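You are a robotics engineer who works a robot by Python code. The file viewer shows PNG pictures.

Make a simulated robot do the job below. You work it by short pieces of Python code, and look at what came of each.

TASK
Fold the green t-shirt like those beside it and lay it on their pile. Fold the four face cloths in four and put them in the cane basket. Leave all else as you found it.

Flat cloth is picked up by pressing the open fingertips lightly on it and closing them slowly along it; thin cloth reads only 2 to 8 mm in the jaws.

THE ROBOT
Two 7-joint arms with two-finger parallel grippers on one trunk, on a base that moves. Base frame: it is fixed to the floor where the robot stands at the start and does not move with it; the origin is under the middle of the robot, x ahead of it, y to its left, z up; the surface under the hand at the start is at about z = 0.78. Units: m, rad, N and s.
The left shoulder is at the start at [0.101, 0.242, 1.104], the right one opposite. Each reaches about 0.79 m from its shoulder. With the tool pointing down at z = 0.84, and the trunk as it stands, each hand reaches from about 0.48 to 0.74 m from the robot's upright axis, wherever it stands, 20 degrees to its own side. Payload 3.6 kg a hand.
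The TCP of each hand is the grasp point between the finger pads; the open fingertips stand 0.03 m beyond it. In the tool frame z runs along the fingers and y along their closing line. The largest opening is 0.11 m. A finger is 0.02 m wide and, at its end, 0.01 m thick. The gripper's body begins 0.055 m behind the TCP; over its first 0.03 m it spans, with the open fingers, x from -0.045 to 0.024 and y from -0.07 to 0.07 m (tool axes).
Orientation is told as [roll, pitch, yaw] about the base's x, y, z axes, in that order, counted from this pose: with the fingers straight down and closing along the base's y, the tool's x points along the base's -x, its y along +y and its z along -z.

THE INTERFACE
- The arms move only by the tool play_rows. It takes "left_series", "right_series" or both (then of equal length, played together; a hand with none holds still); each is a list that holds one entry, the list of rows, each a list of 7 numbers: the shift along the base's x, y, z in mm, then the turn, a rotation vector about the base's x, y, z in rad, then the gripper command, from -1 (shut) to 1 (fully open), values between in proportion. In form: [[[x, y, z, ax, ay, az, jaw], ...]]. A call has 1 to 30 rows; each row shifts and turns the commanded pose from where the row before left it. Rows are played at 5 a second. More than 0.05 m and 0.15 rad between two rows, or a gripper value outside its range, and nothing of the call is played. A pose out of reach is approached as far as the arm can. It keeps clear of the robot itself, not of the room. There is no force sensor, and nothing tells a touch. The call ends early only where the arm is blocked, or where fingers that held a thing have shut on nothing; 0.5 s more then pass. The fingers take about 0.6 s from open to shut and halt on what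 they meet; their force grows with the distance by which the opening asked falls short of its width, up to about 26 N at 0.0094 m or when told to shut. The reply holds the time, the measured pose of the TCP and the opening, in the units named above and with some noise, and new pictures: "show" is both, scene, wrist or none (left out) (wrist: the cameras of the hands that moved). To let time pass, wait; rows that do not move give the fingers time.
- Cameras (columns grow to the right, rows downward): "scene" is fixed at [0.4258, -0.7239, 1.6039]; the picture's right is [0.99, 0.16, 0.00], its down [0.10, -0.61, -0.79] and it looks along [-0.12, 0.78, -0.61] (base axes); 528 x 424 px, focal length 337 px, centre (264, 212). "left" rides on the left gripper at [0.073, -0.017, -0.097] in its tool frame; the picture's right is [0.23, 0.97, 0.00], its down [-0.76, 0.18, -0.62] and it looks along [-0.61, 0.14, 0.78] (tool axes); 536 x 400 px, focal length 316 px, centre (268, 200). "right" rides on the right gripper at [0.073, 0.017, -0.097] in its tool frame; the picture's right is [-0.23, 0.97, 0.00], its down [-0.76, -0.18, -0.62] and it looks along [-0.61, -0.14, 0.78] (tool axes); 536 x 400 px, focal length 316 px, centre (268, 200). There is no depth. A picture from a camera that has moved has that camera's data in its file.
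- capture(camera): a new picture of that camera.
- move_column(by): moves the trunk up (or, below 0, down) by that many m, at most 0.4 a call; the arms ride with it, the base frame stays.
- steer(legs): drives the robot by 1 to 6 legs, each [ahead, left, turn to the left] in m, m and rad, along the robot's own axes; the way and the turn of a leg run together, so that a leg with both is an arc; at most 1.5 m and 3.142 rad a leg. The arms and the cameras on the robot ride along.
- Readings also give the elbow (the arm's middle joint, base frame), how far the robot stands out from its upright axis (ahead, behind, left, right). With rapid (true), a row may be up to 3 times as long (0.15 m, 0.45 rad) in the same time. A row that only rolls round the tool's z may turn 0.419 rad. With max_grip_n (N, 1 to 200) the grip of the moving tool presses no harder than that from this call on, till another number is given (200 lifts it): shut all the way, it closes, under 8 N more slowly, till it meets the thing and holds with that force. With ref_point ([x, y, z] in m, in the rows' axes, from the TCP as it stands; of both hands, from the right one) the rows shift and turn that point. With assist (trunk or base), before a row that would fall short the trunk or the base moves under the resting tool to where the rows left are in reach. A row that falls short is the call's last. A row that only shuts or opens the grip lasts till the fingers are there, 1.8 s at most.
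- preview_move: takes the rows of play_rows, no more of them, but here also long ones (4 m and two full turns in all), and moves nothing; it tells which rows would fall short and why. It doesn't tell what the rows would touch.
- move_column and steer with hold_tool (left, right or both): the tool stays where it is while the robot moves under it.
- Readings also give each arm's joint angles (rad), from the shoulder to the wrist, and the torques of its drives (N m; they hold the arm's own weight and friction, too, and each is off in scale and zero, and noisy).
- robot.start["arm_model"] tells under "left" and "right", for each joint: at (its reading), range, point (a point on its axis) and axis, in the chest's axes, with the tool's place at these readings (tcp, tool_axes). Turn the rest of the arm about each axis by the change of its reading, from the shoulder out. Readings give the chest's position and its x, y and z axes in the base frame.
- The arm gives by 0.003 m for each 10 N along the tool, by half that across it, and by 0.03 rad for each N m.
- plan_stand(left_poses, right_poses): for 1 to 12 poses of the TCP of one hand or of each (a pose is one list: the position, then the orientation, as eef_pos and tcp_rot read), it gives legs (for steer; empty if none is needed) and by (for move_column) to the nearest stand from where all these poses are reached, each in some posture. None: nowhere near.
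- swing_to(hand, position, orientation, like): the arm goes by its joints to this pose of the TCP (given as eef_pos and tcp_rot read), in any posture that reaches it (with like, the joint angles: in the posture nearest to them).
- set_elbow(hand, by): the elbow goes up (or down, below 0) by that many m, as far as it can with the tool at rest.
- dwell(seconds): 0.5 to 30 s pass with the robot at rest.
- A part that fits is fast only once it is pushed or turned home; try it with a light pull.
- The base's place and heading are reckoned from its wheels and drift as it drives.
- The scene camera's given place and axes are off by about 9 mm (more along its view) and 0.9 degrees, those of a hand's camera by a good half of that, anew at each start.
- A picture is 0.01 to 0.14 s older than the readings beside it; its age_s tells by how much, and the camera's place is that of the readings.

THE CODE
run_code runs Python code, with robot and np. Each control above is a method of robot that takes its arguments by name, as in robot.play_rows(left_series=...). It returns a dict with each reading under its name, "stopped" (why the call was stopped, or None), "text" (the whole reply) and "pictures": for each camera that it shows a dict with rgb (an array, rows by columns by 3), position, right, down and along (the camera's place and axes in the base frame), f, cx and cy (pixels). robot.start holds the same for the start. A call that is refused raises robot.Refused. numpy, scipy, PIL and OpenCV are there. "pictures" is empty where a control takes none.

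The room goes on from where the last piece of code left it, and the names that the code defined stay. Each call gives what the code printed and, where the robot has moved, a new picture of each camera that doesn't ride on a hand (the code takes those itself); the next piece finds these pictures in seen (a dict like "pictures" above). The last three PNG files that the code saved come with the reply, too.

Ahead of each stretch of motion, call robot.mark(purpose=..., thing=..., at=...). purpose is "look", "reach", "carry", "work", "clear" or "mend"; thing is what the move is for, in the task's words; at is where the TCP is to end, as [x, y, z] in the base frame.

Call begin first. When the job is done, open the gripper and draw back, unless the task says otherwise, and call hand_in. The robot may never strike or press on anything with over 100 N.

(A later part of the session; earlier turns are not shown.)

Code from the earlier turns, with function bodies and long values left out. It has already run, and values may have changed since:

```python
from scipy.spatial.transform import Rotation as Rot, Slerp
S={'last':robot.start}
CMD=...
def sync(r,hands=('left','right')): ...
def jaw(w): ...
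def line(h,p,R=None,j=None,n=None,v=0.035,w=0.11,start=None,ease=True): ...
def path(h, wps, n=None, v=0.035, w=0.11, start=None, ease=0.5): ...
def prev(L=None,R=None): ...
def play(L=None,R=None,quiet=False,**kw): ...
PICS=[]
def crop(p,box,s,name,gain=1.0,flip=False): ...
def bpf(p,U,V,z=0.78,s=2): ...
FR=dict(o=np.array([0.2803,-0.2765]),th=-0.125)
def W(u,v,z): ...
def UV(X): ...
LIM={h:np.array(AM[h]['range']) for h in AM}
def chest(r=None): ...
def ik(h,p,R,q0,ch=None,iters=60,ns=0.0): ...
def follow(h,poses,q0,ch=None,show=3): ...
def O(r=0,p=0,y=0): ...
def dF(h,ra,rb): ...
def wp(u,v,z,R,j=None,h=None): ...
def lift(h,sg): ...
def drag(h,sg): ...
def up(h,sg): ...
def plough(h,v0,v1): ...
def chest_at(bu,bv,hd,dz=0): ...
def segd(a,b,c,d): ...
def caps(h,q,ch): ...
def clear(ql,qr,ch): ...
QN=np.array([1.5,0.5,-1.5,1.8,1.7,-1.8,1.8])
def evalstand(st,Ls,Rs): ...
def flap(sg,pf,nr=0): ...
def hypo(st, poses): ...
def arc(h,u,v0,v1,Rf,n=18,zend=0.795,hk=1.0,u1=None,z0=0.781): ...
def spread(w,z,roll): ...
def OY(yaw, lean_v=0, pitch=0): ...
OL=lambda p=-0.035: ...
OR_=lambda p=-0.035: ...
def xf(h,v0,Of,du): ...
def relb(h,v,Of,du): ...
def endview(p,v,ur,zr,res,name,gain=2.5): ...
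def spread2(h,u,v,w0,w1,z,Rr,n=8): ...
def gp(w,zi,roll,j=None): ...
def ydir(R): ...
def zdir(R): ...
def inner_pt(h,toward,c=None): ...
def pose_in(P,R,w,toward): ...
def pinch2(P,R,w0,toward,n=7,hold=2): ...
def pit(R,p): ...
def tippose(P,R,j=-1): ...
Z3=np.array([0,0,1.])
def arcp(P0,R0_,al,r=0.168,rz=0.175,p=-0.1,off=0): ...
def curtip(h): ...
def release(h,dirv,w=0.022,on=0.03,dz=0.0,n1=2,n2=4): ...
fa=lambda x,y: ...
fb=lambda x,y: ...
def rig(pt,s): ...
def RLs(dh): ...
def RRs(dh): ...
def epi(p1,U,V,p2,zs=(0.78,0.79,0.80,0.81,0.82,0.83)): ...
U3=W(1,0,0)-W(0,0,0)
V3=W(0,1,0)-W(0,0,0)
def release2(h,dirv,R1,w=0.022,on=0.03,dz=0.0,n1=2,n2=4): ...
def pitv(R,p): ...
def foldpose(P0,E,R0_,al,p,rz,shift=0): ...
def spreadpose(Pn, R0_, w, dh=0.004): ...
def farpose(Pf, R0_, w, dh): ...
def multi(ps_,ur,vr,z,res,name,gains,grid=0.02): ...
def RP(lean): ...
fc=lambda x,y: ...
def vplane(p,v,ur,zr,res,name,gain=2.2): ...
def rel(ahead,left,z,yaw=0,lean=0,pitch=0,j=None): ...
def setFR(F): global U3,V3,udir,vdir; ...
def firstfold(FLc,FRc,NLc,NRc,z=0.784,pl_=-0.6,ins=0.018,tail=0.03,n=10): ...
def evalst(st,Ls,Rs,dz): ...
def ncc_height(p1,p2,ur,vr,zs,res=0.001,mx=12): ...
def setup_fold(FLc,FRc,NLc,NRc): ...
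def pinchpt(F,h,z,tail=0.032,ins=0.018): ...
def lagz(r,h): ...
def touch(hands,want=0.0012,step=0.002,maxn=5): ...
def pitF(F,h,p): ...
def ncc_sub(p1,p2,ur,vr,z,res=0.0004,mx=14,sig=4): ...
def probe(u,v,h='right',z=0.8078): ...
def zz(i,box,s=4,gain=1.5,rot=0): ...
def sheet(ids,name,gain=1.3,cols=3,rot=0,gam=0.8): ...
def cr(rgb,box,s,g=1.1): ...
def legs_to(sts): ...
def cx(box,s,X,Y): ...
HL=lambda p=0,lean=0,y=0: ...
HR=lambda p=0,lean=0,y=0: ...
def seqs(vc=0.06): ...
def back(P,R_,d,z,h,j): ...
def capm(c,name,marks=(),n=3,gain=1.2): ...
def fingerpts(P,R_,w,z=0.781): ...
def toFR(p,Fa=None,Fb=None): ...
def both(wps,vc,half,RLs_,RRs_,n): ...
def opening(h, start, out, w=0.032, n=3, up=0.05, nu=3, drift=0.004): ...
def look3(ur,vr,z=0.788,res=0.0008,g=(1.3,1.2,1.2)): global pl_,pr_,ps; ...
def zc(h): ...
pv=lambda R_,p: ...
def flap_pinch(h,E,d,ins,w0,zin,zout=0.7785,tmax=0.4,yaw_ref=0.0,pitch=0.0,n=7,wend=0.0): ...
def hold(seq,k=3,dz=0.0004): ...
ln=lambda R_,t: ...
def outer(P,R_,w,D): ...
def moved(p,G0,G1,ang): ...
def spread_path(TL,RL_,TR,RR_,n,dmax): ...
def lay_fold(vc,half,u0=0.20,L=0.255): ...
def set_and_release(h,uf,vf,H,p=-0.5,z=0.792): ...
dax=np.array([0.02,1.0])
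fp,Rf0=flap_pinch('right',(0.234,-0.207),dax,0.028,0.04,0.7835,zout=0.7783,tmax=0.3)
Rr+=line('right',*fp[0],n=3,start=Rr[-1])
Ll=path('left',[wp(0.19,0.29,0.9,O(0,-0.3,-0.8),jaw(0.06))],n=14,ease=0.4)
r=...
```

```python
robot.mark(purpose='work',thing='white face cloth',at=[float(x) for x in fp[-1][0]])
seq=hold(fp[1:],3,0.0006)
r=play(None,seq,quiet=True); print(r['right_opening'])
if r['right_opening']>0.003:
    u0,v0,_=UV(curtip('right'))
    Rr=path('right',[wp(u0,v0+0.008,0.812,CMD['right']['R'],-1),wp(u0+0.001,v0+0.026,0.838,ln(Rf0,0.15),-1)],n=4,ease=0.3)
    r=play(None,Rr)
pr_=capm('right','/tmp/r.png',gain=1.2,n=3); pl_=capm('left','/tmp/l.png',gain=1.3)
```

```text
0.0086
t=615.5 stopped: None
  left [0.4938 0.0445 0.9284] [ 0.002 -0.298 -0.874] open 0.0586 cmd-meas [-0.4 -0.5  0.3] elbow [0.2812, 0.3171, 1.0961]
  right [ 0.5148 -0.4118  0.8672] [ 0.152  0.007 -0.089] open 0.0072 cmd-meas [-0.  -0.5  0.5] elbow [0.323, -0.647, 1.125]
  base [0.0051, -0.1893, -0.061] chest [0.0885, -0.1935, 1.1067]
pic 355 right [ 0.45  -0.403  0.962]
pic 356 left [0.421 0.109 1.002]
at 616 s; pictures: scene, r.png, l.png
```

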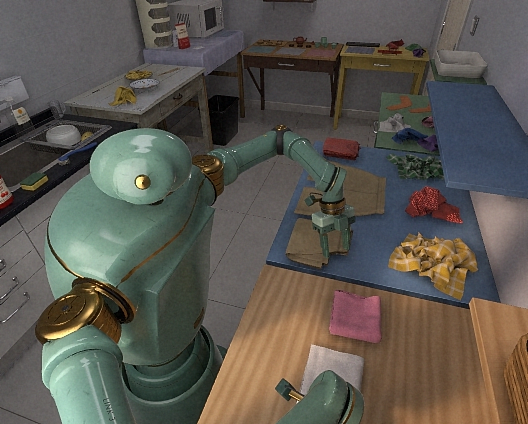

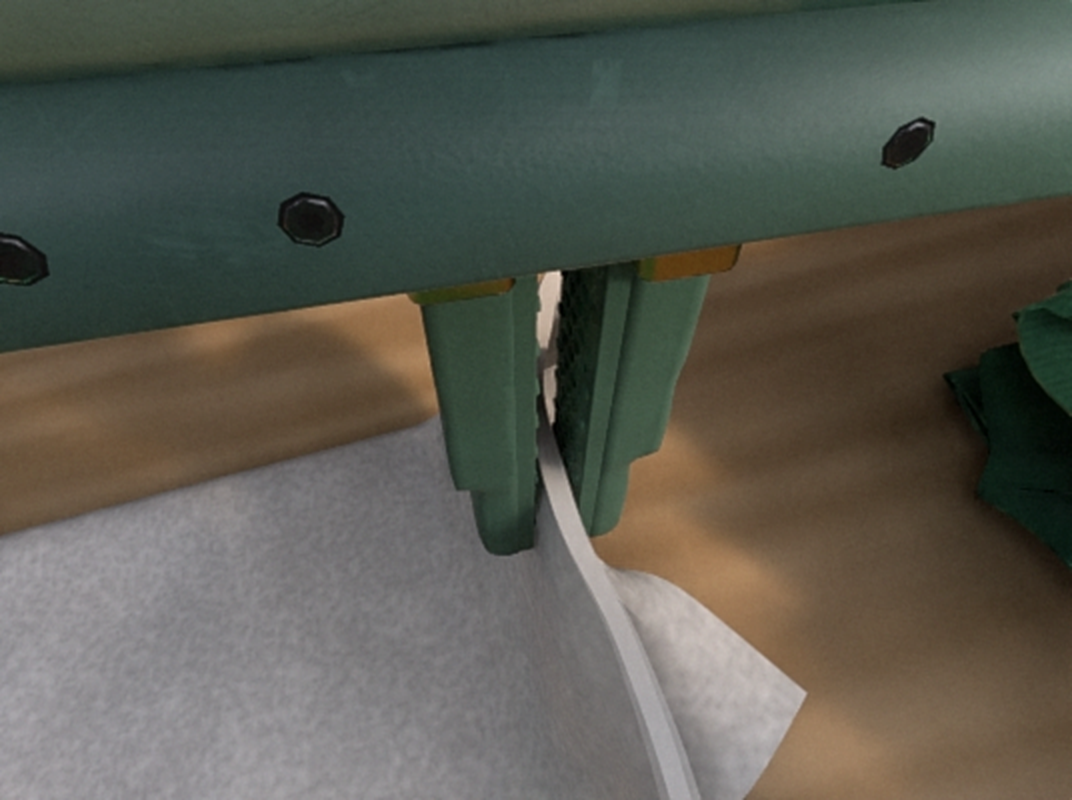

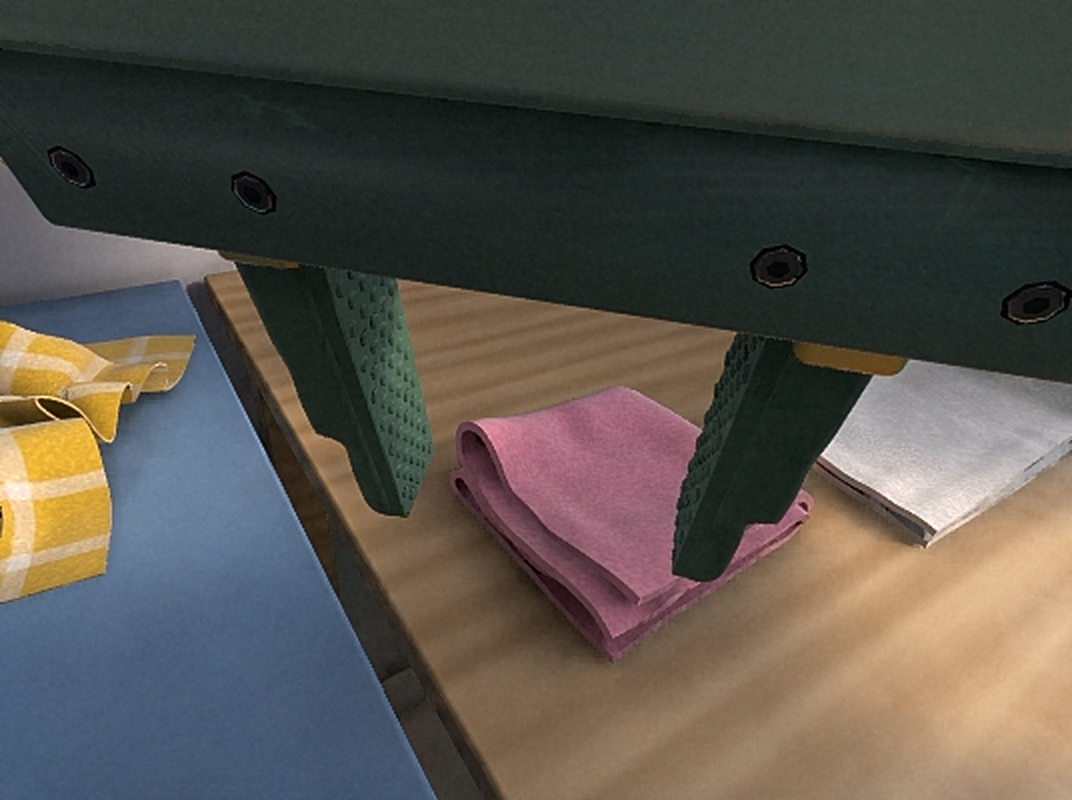

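```python
sync(S['last'])
Rr=path('right',[wp(0.236,-0.115,0.862,Rf0,-1),wp(0.237,-0.07,0.871,ln(Rf0,-0.1),-1),wp(0.238,-0.018,0.858,ln(Rf0,-0.22),-1),wp(0.239,0.022,0.825,ln(Rf0,-0.33),-1)],n=10,ease=0.3)
r=prev(None,Rr+[wp(0.239,0.036,0.80,ln(Rf0,-0.4),-1,'right')])
if 'every row' in r['text']:
    robot.mark(purpose='work',thing='white face cloth',at=[float(x) for x in Rr[-1][0]])
    r=play(None,Rr)
    look3((0.14,0.36),(-0.14,0.14),z=0.784,res=0.0006,g=(1.2,1.1,1.1))
```

```text
every row is in reach
t=618.3 stopped: None
  left [0.4939 0.0448 0.9283] [ 0.002 -0.298 -0.874] open 0.0586 cmd-meas [-0.1 -0.3  0.1] elbow [0.2812, 0.3171, 1.0961]
  right [ 0.5304 -0.2233  0.8529] [-0.328 -0.007 -0.086] open 0.0072 cmd-meas [ 0.4 -0.4  0.5] elbow [0.4009, -0.3959, 1.1401]
  base [0.0051, -0.1893, -0.061] chest [0.0886, -0.1932, 1.1067]
pic 357 left [0.421 0.11  1.002]
pic 358 right [ 0.468 -0.173  0.935]
pic 359 scene [ 0.426 -0.719  1.598]
at 618 s; pictures: scene, l.png, r.png, z1.png
```

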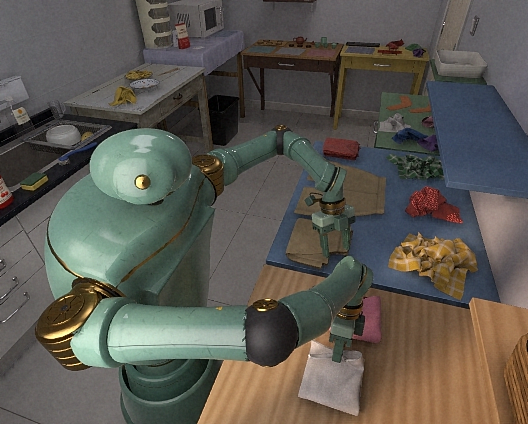

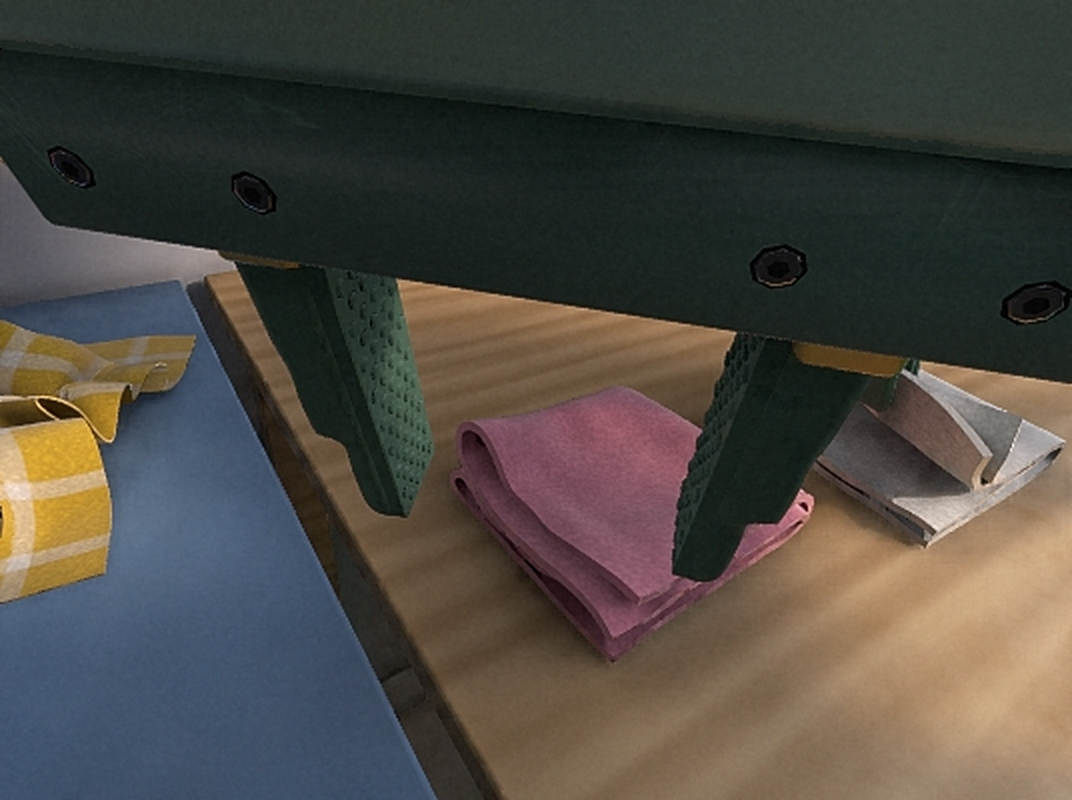

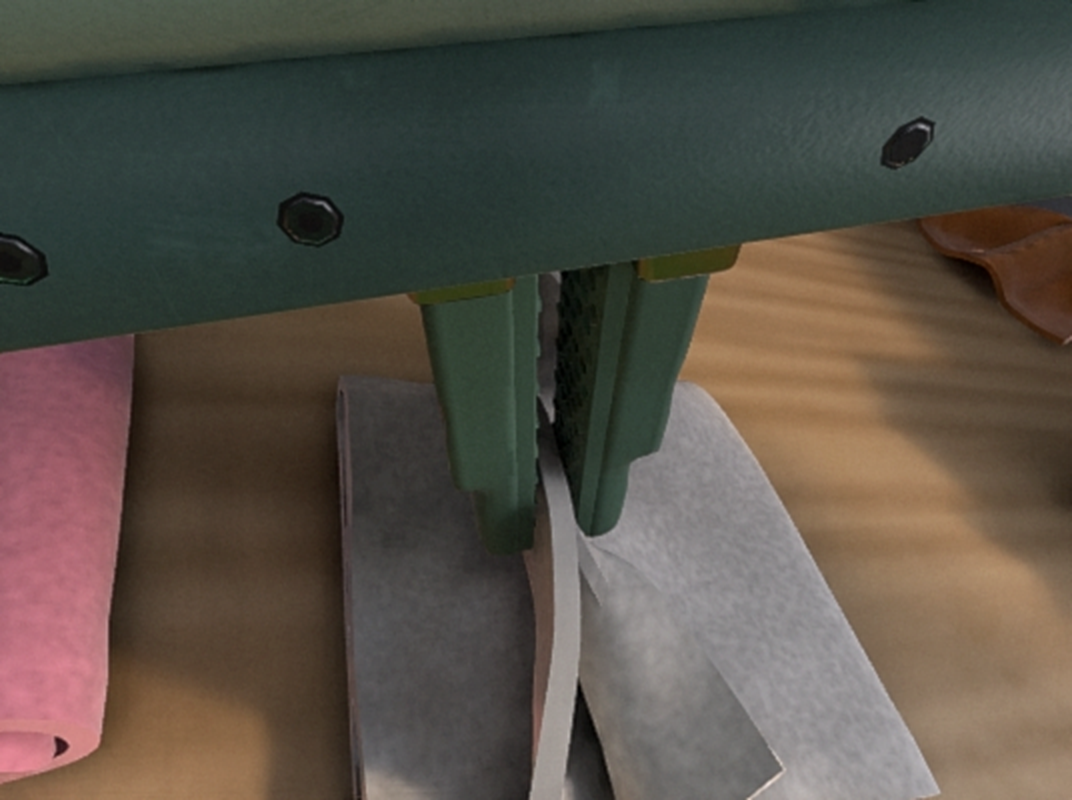

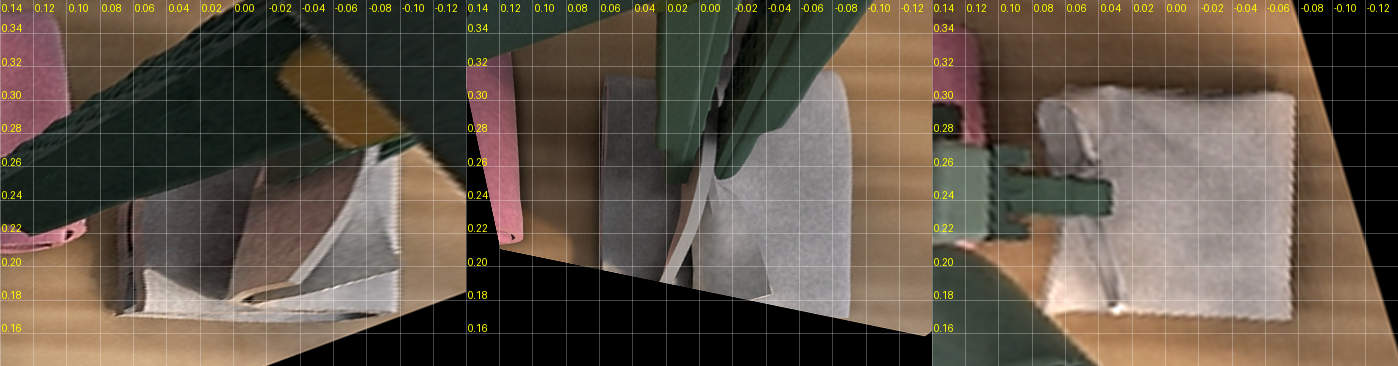

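```python
sync(S['last'])
Re=ln(Rf0,-0.4)
Rr=path('right',[wp(0.239,0.031,0.81,Re,-1),wp(0.239,0.036,0.798,Re,-1,'right')],n=3,ease=0.3)
p,R_,j=Rr[-1]; P=p+0.03*zdir(R_)-V3*0.003
# rear (-v) finger is the inner one here
Rr+=[pose_in(P+Z3*0.002,R_,0.016,-V3),pose_in(P+Z3*0.005,R_,0.03,-V3),pose_in(P+Z3*0.007+V3*0.004,R_,0.04,-V3),pose_in(P+Z3*0.007+V3*0.016,R_,0.04,-V3),pose_in(P+Z3*0.012+V3*0.03,R_,0.035,-V3)]
Rr+=path('right',[wp(0.235,0.075,0.845,ln(Rf0,-0.25),jaw(0.04)),wp(0.2,0.03,0.89,ln(Rf0,-0.1),jaw(0.05))],n=5,start=Rr[-1])
r=prev(None,Rr)
if 'every row' in r['text']:
    robot.mark(purpose='work',thing='white face cloth',at=[float(x) for x in Rr[2][0]])
    r=play(None,Rr[:3],quiet=True)
    robot.mark(purpose='clear',thing='white face cloth',at=[float(x) for x in Rr[-1][0]])
    r=play(None,Rr[3:])
    look3((0.14,0.36),(-0.14,0.14),z=0.794,res=0.0006,g=(1.2,1.1,1.1))
```

```text
every row is in reach
t=622.1 stopped: None
  left [0.4939 0.045  0.9281] [ 0.    -0.298 -0.874] open 0.0586 cmd-meas [ 0.  -0.2  0.2] elbow [0.2812, 0.3171, 1.0961]
  right [ 0.4917 -0.2203  0.92  ] [-0.106 -0.003 -0.082] open 0.05 cmd-meas [ 0.3  0.5 -0.1] elbow [0.3991, -0.4701, 1.1602]
  base [0.0051, -0.1893, -0.061] chest [0.0889, -0.1931, 1.1062]
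pic 360 left [0.421 0.11  1.002]
pic 361 right [ 0.428 -0.188  1.01 ]
pic 362 scene [ 0.426 -0.719  1.598]
at 622 s; pictures: scene, l.png, r.png, z1.png
```

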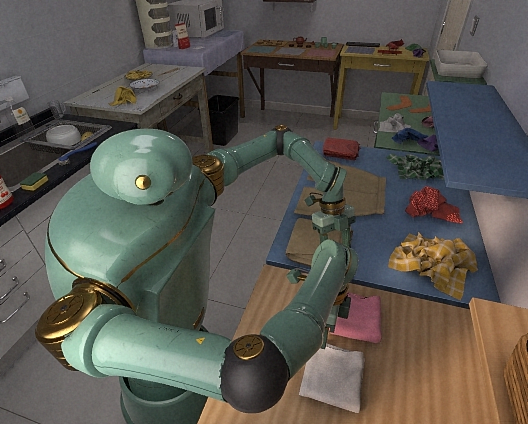

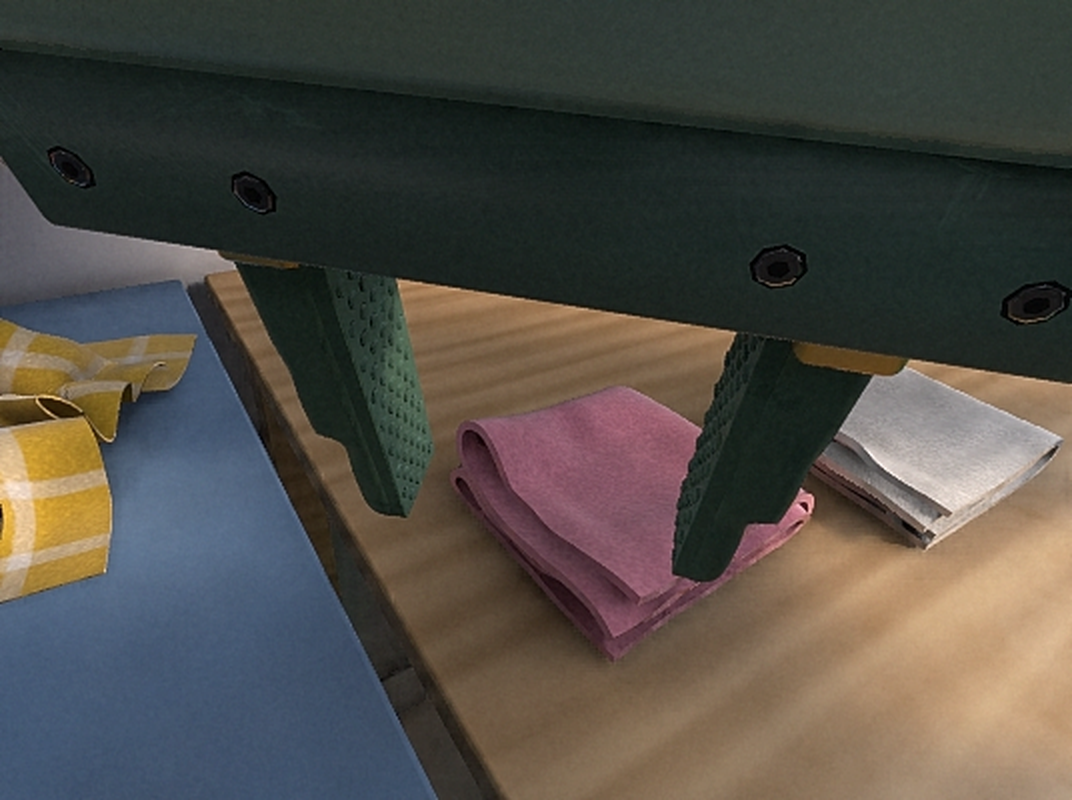

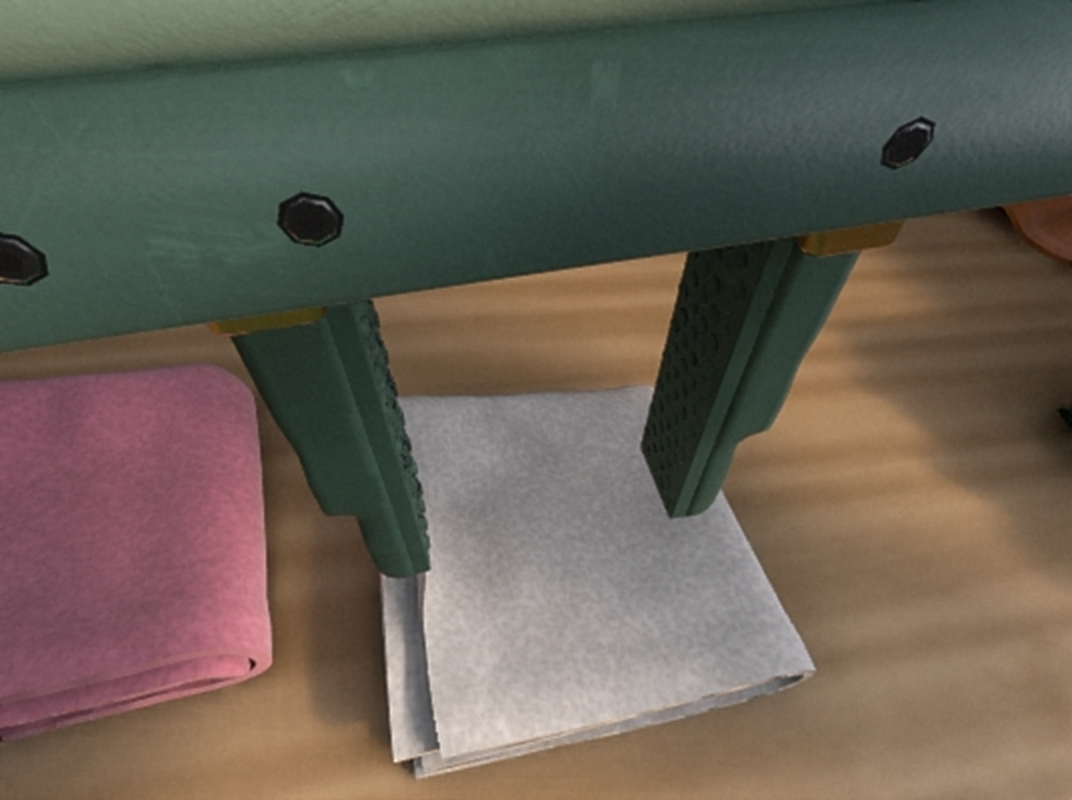

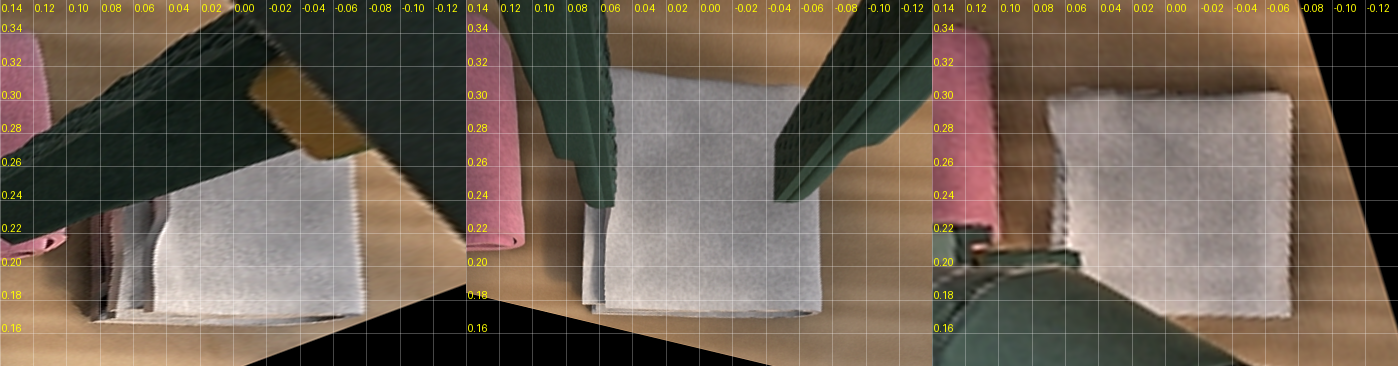

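```python
def P6(w): 
    p,R_=w[0],w[1]; return [*map(float,p),*map(float,R_.as_euler('xyz'))]
def DG(an,tilt,cam):
    # fingers tilted by 'tilt' toward horizontal direction 'an'; closing line in that vertical plane; cam=+1: camera on the left
    return Rot.from_euler('z',FR['th']+an)*Rot.from_euler('y',-tilt)*Rot.from_euler('z',-cam*np.pi/2)
for an in (-0.785,-0.4,0.0):
  for tl in (0.5,0.7):
    Lp=[wp(0.505,-0.145,1.19,DG(an,tl,1)),wp(0.55,-0.19,1.26,DG(an,tl+0.3,1))]
    Rp=[wp(0.505,-0.305,1.19,DG(an,tl,-1)),wp(0.55,-0.35,1.26,DG(an,tl+0.3,-1))]
    for nm,kw in (('both',dict(left_poses=[P6(w) for w in Lp],right_poses=[P6(w) for w in Rp])),('L',dict(left_poses=[P6(w) for w in Lp])),('R',dict(right_poses=[P6(w) for w in Rp]))):
        try:
            r=robot.plan_stand(**kw); print(an,tl,nm,r['text'].split('clock')[0][:200].replace('\n',' '))
        except Exception as e: print(an,tl,nm,e)
```

```text
-0.785 0.5 both legs: None by: None
-0.785 0.5 L legs: [[0.15, -0.15, 0.0], [0.0, 0.0, -0.524]] by: 0.1
-0.785 0.5 R legs: [[0.15, -0.075, 0.0], [0.0, 0.0, 0.524]] by: 0.0
-0.785 0.7 both legs: [[0.15, -0.15, 0.0]] by: 0.1
-0.785 0.7 L legs: [[0.15, -0.075, 0.0], [0.0, 0.0, -0.524]] by: 0.0
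-0.785 0.7 R legs: [[0.15, -0.075, 0.0], [0.0, 0.0, 0.262]] by: 0.0
-0.4 0.5 both legs: [[0.15, -0.225, 0.0]] by: 0.1
-0.4 0.5 L legs: [[0.15, -0.15, 0.0], [0.0, 0.0, -0.524]] by: 0.0
-0.4 0.5 R legs: [[0.15, -0.075, 0.0], [0.0, 0.0, 0.262]] by: 0.1
-0.4 0.7 both legs: [[0.15, -0.225, 0.0]] by: 0.1
-0.4 0.7 L legs: [[0.15, -0.15, 0.0], [0.0, 0.0, -0.262]] by: 0.1
-0.4 0.7 R legs: [[0.15, -0.075, 0.0]] by: 0.1
0.0 0.5 both legs: [[0.15, -0.3, 0.0]] by: 0.1
0.0 0.5 L legs: [[0.15, -0.15, 0.0], [0.0, 0.0, -0.524]] by: 0.1
0.0 0.5 R legs: [[0.15, -0.15, 0.0], [0.0, 0.0, 0.262]] by: 0.0
0.0 0.7 both legs: [[0.15, -0.3, 0.0]] by: 0.1
0.0 0.7 L legs: [[0.15, -0.225, 0.0], [0.0, 0.0, -0.262]] by: 0.0
0.0 0.7 R legs: [[0.15, -0.075, 0.0]] by: 0.1
at 622 s; pictures: scene
```

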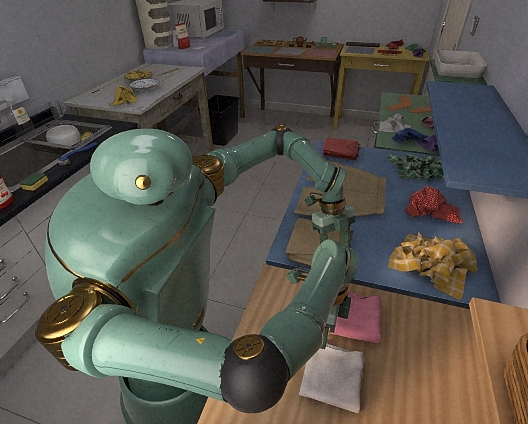

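```python
crop(PICS[336],(290,70,385,125),13,'/tmp/z1.png',gain=2.6,flip=True)
crop(PICS[207],(330,120,536,215),6,'/tmp/z2.png',gain=2.2,flip=True)
crop(PICS[320],(0,30,140,200),7,'/tmp/z3.png',gain=2.6,flip=True)
```

```text
at 622 s; pictures: z1.png, z2.png, z3.png
```

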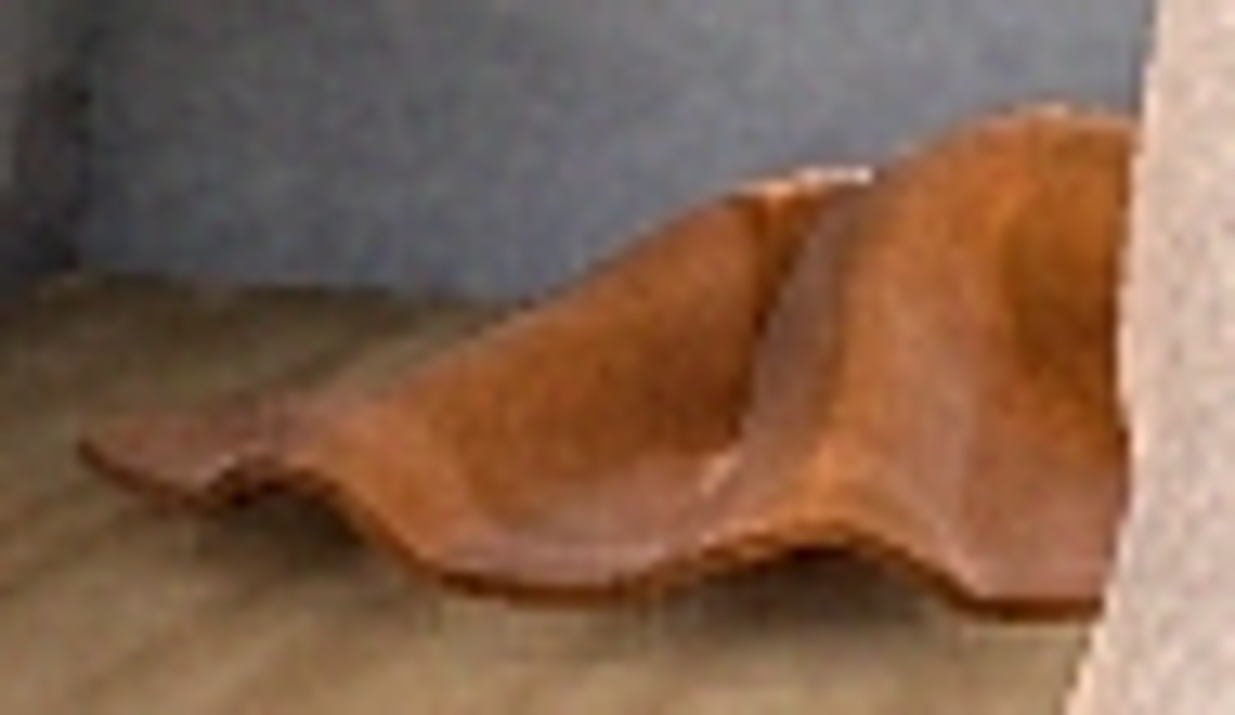

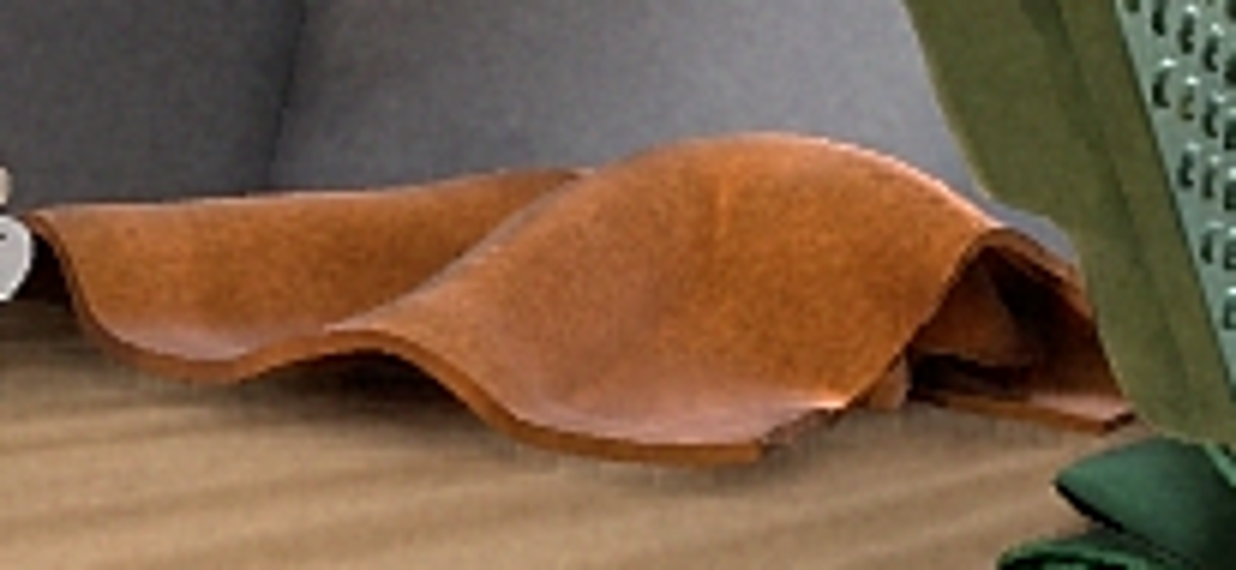

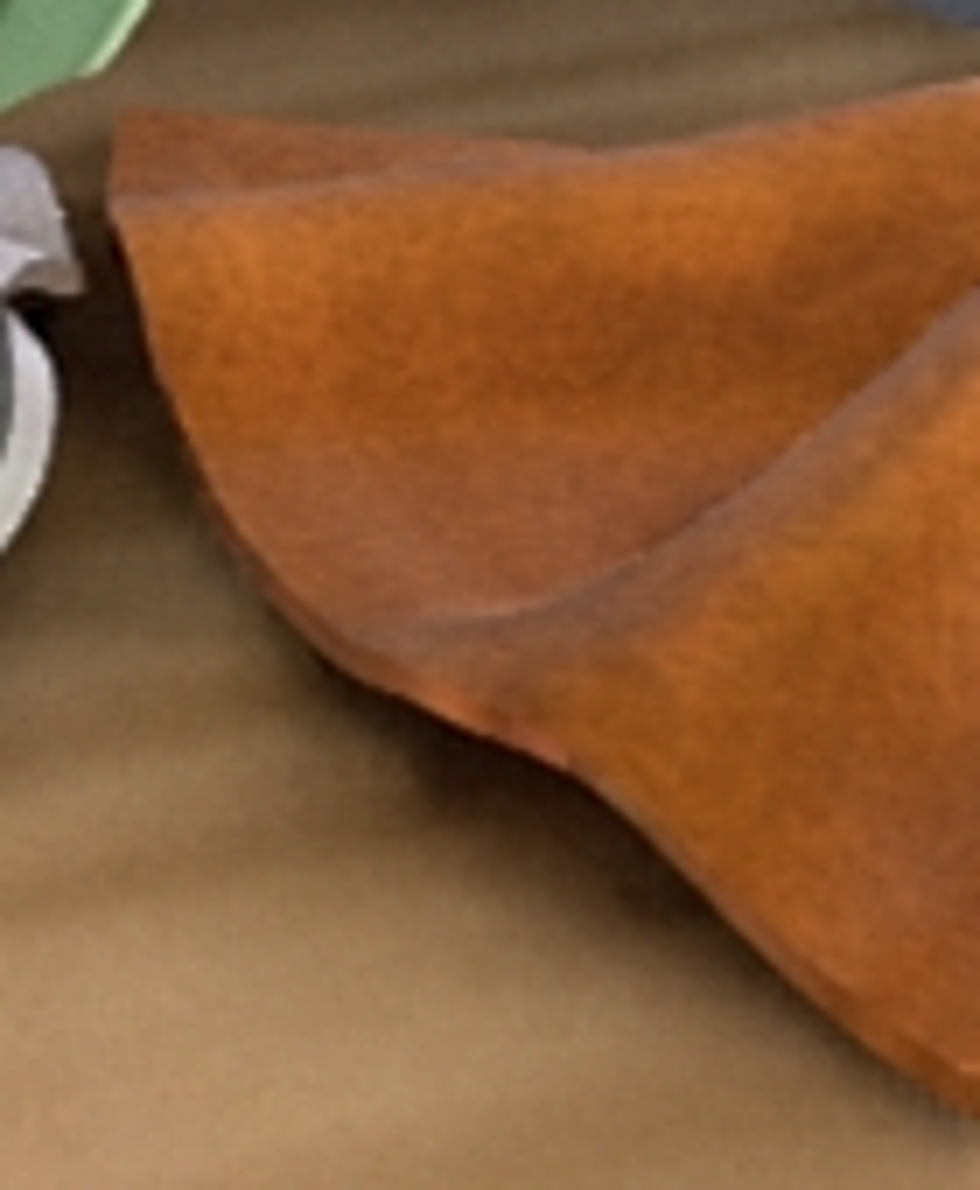

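```python
sync(S['last'])
RLu=O(0,-0.65,-0.85)
Ll=path('left',[wp(0.0,0.38,0.88,O(0,-0.35,-0.8),jaw(0.11)),wp(-0.12,0.38,0.82,O(0,-0.4,-0.8),jaw(0.11)),wp(-0.135,0.36,0.64,RLu,jaw(0.11))],n=16,ease=0.4)
r=prev(Ll,None)
ch=chest(); a_=follow('left',Ll,S['last']['left_joint angles'],ch,show=3)
```

```text
left hand would fall short: row 6, 7, 8, 9, 10 (row 6: joint 4 at its end (1 is at the shoulder); short by 0.037 m and 0.017 rad; another posture of the arm reaches the last pose; with assist the robot looks for a place from which the rows are in reach)
0 [0.47 0.06 0.93] err 0.000 marg 0.30 j4 [ 1.7   1.28 -1.43  2.22  2.   -1.58  0.59] [0.26 0.33 1.09]
3 [0.4  0.12 0.92] err 0.000 marg 0.07 j4 [ 1.55  1.66 -1.33  2.44  2.   -1.45  0.39] [0.14 0.36 1.11]
6 [0.3  0.15 0.91] err 0.071 marg 0.00 j4 [ 1.39  2.17 -1.41  2.51  1.94 -1.11 -0.04] [0.   0.33 1.17]
9 [0.19 0.16 0.85] err 0.118 marg 0.00 j4 [ 0.75  2.46 -1.75  2.51  1.52 -0.18 -0.72] [0.02 0.27 1.29]
12 [0.17 0.15 0.76] err 0.000 marg 0.05 j4 [ 1.18  2.13 -2.33  2.46  0.76 -0.08 -0.29] [0.01 0.33 1.17]
15 [0.17 0.14 0.66] err 0.094 marg 0.00 j3 [ 1.23  1.64 -2.57  2.15  1.41  0.53 -1.19] [0.1  0.36 1.09]
at 622 s; pictures: scene
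```

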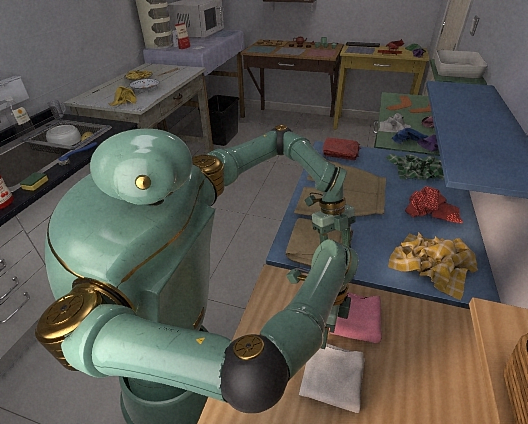

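```python
def chest2(bu,bv,hd,dz):
    b=W(bu,bv,0); Rz=Rot.from_euler('z',FR['th']+hd).as_matrix(); lean=max(0,0.229-1.05*dz)
    return b+Rz@np.array([0.37*np.sin(lean),0,1.108+dz]), Rz@Rot.from_euler('y',lean).as_matrix()
def evalarm(h,poses,ch,q0=None):
    q=np.array(QN if q0 is None else q0,float); w=[0,9]; els=[]
    for k,p in enumerate(poses):
        q,e,El=ik(h,p[0],p[1],q,ch,ns=0.003,iters=60 if k==0 else 30); m=np.minimum(q-LIM[h][:,0],LIM[h][:,1]-q)
        w=[max(w[0],e),min(w[1],m.min())]; els.append(UV(El))
    return w,np.array(els),q
def basket_poses(vc,an,tl,cam):
    a=np.array([np.cos(an),np.sin(an)]); c=np.array([0.555,vc]); g=0.06 if an<-0.5 else 0.04
    f=c-a*g
    return [wp(*(f-a*0.12),1.38,DG(an,tl+0.2,cam)),wp(*(f+a*0.03),1.36,DG(an,tl+0.3,cam)),wp(*(f+a*0.04),1.26,DG(an,tl+0.3,cam)),wp(*f,1.19,DG(an,tl,cam))]
for dz in (0.15,0.22):
  for hd in (0,-0.15,-0.3,-0.45):
    ch=chest2(-0.2,0.03,hd,dz); s=''
    for an,tl in ((-0.785,0.6),(-0.785,0.8),(0,0.7)):
        wl,el,_=evalarm('left',basket_poses(-0.187,an,tl,1),ch); wr,er,_=evalarm('right',basket_poses(-0.347,an,tl,-1),ch)
        s+=' | L %.3f/%.2f R %.3f/%.2f el%.2f'%(*wl,*wr,er[:,1].min())
    print(dz,hd,s)
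```

```text
0.15 0  | L 0.108/0.00 R 0.959/0.00 el-0.27 | L 0.067/0.12 R 0.000/0.38 el-0.31 | L 0.241/0.00 R 0.000/0.76 el-0.45
0.15 -0.15  | L 0.057/0.17 R 0.045/0.10 el-0.25 | L 0.028/0.04 R 0.019/0.00 el-0.26 | L 0.187/0.00 R 0.005/0.30 el-0.43
0.15 -0.3  | L 0.022/0.00 R 0.079/0.11 el-0.20 | L 0.000/0.44 R 0.050/0.00 el-0.23 | L 0.060/0.00 R 0.042/0.00 el-0.41
0.15 -0.45  | L 0.000/0.55 R 0.100/0.00 el-0.26 | L 0.000/0.73 R 0.105/0.03 el-0.19 | L 0.022/0.19 R 0.082/0.29 el-0.37
0.22 0  | L 0.103/0.00 R 0.014/0.00 el-0.28 | L 0.109/0.12 R 0.000/0.54 el-0.29 | L 0.268/0.00 R 0.000/0.74 el-0.46
0.22 -0.15  | L 0.059/0.23 R 0.045/0.10 el-0.25 | L 0.041/0.00 R 0.024/0.30 el-0.26 | L 0.161/0.00 R 0.012/0.03 el-0.44
0.22 -0.3  | L 0.026/0.00 R 0.080/0.11 el-0.19 | L 0.000/0.43 R 0.055/0.02 el-0.23 | L 0.057/0.00 R 0.054/0.00 el-0.41
0.22 -0.45  | L 0.000/0.57 R 0.106/0.00 el-0.25 | L 0.000/0.75 R 0.103/0.00 el-0.19 | L 0.023/0.30 R 0.105/0.30 el-0.37
at 622 s; pictures: none, as the robot has not moved
```

```python
sync(S['last'])
def packet_pinch(h,E,an,cam,ins=0.042,w0=0.058,zin=0.7885,zout=0.7783,tmax=0.5,n=8,wend=0.008):
    d=np.array([np.cos(an),np.sin(an)]); D=U3*d[0]+V3*d[1]
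    P=W(E[0]+d[0]*ins,E[1]+d[1]*ins,zin+zc(h)); out=[]
    for i in range(n+1):
        w=w0+(wend-w0)*i/n; t=np.arcsin(min((zin-zout)/max(w,1e-3),np.sin(tmax)))
        out.append(pose_in(P,DG(an,t,cam),w,D))
    p,R_,j=out[-1]; out.append((p+Z3*0.001,R_,-1))
    return out
for nm,E,an in (('corner',(0.171,0.064),-0.785),('semi',(0.171,0.045),-0.35),('edge',(0.171,0.01),0.0)):
    fp=packet_pinch('right',E,an,-1)
    Rr=path('right',[(fp[0][0]+Z3*0.04,fp[0][1],fp[0][2])],n=14)
    print(nm); r=prev(None,Rr+fp)
pl_=PICS[360]
for U,V,z in [(612,660,0.779),(612,638,0.786),(640,603,0.796),(455,485,0.783),(812,510,0.785)]: print(UV(bpf(pl_,U,V,z)).round(3))
```

```text
corner
every row is in reach
semi
every row is in reach
edge
every row is in reach
[0.205 0.237 0.779]
[0.21  0.235 0.786]
[0.211 0.221 0.796]
[0.322 0.246 0.783]
[0.215 0.099 0.785]
at 622 s; pictures: scene
```

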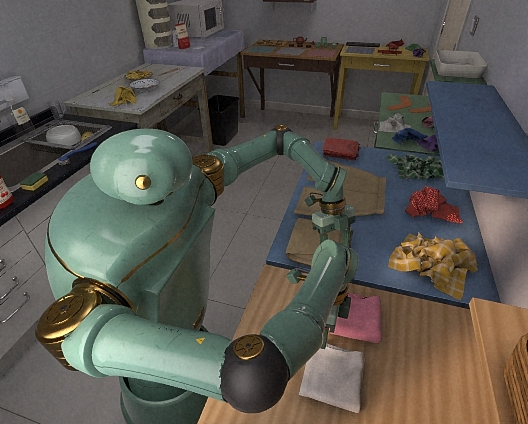

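```python
fpL=packet_pinch('left',(0.206,0.234),-0.715,1,ins=0.046,w0=0.06,zin=0.790)
fpR=packet_pinch('right',(0.171,0.062),-0.785,-1,ins=0.046,w0=0.06,zin=0.790)
Ll=path('left',[(fpL[0][0]+Z3*0.035,fpL[0][1],fpL[0][2])],n=14,ease=0.3); Ll+=line('left',*fpL[0],n=4,start=Ll[-1])
Rr=path('right',[(fpR[0][0]+Z3*0.035,fpR[0][1],fpR[0][2])],n=14,ease=0.3); Rr+=line('right',*fpR[0],n=4,start=Rr[-1])
r=prev(Ll+fpL,Rr+fpR)
ch=chest(); a_=follow('left',Ll+fpL,S['last']['left_joint angles'],ch,show=0); b_=follow('right',Rr+fpR,S['last']['right_joint angles'],ch,show=0)
print(np.round([clear(x[0],y[0],ch) for x,y in zip(a_,b_)],2).T)
if 'every row' in r['text']:
    robot.mark(purpose='reach',thing='folded pink and white face cloths',at=[float(x) for x in Ll[-1][0]])
    r=play(Ll,Rr,max_grip_n=10)
    pl_=capm('left','/tmp/l.png',gain=1.3); pr_=capm('right','/tmp/r.png',gain=1.2)
```

```text
every row is in reach
[[0.12 0.12 0.11 0.11 0.1  0.1  0.09 0.09 0.08 0.07 0.07 0.06 0.06 0.05 0.05 0.05 0.05 0.05 0.05 0.05 0.05 0.05 0.05 0.05 0.05 0.05 0.05 0.05]
 [0.17 0.17 0.17 0.16 0.16 0.16 0.16 0.16 0.17 0.16 0.16 0.16 0.16 0.16 0.16 0.16 0.16 0.16 0.16 0.16 0.16 0.16 0.15 0.15 0.14 0.14 0.14 0.14]]
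t=626.1 stopped: None
  left [ 0.5185 -0.0273  0.8146] [ 0.204 -0.002 -2.349] open 0.0587 cmd-meas [ 0.5  0.1 -1.4] elbow [0.3481, 0.2501, 1.0251]
  right [ 0.4724 -0.1972  0.8181] [-0.194  0.003  0.716] open 0.0588 cmd-meas [-0.3  0.2 -2.2] elbow [0.4039, -0.4471, 1.0711]
  base [0.0051, -0.1893, -0.061] chest [0.0879, -0.1933, 1.1074]
pic 363 left [0.544 0.047 0.908]
pic 364 right [ 0.4   -0.214  0.906]
at 626 s; pictures: scene, l.png, r.png
```

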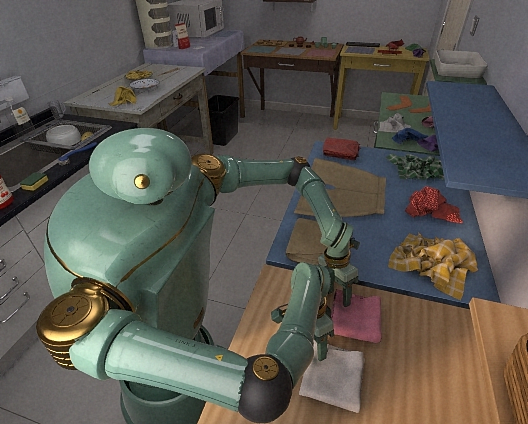

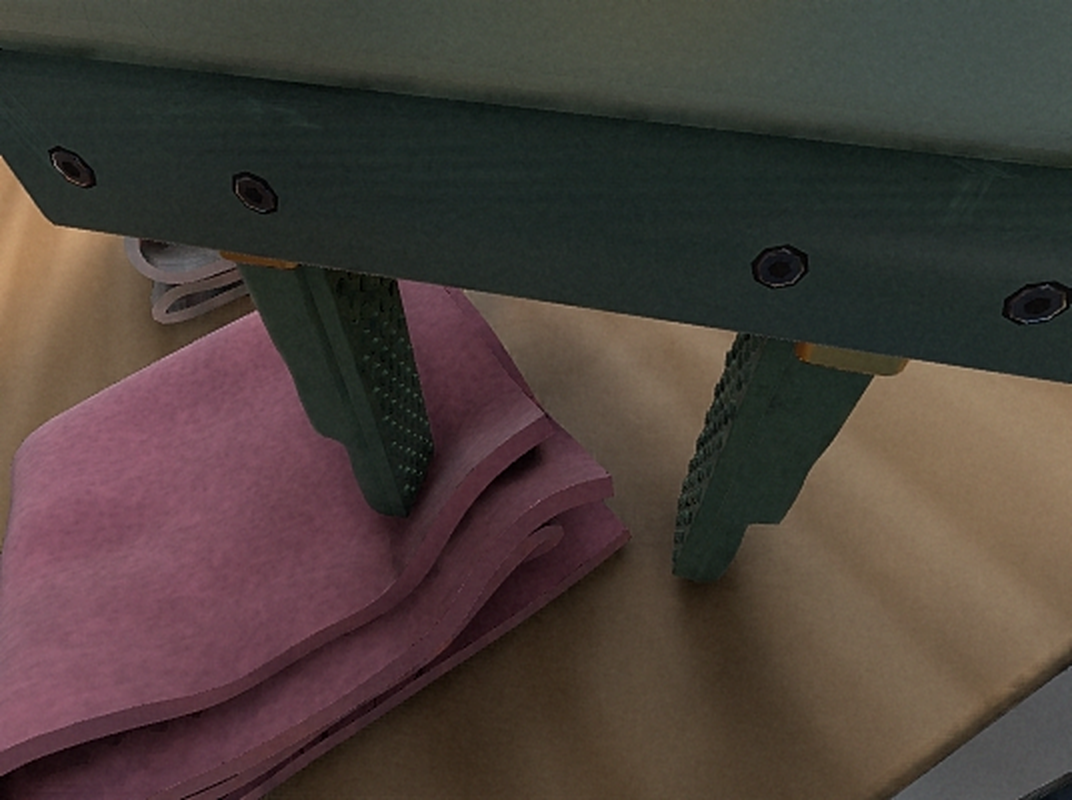

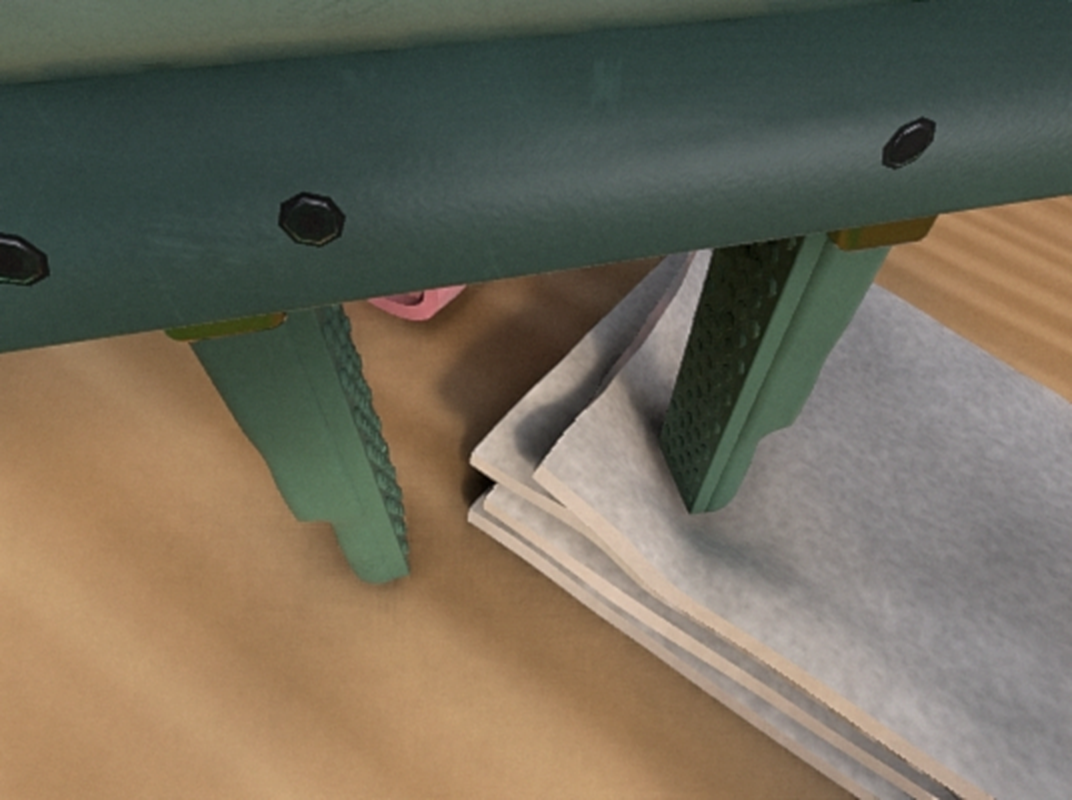

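```python
r=play(hold(fpL[1:],4,0.0006),hold(fpR[1:],4,0.0006))
pl_=capm('left','/tmp/l.png',gain=1.5); pr_=capm('right','/tmp/r.png',gain=1.2)
```

```text
t=629.2 stopped: None
  left [ 0.5313 -0.0391  0.8188] [ 0.499 -0.007 -2.351] open 0.0128 cmd-meas [ 0.  -0.4 -1.4] elbow [0.3181, 0.273, 1.0081]
  right [ 0.484  -0.2101  0.8204] [-0.501  0.004  0.721] open 0.0134 cmd-meas [-0.5 -0.  -0.3] elbow [0.404, -0.4091, 1.096]
  base [0.0051, -0.1893, -0.061] chest [0.0886, -0.193, 1.1072]
pic 365 left [0.538 0.054 0.898]
pic 366 right [ 0.396 -0.209  0.894]
at 629 s; pictures: scene, l.png, r.png
```

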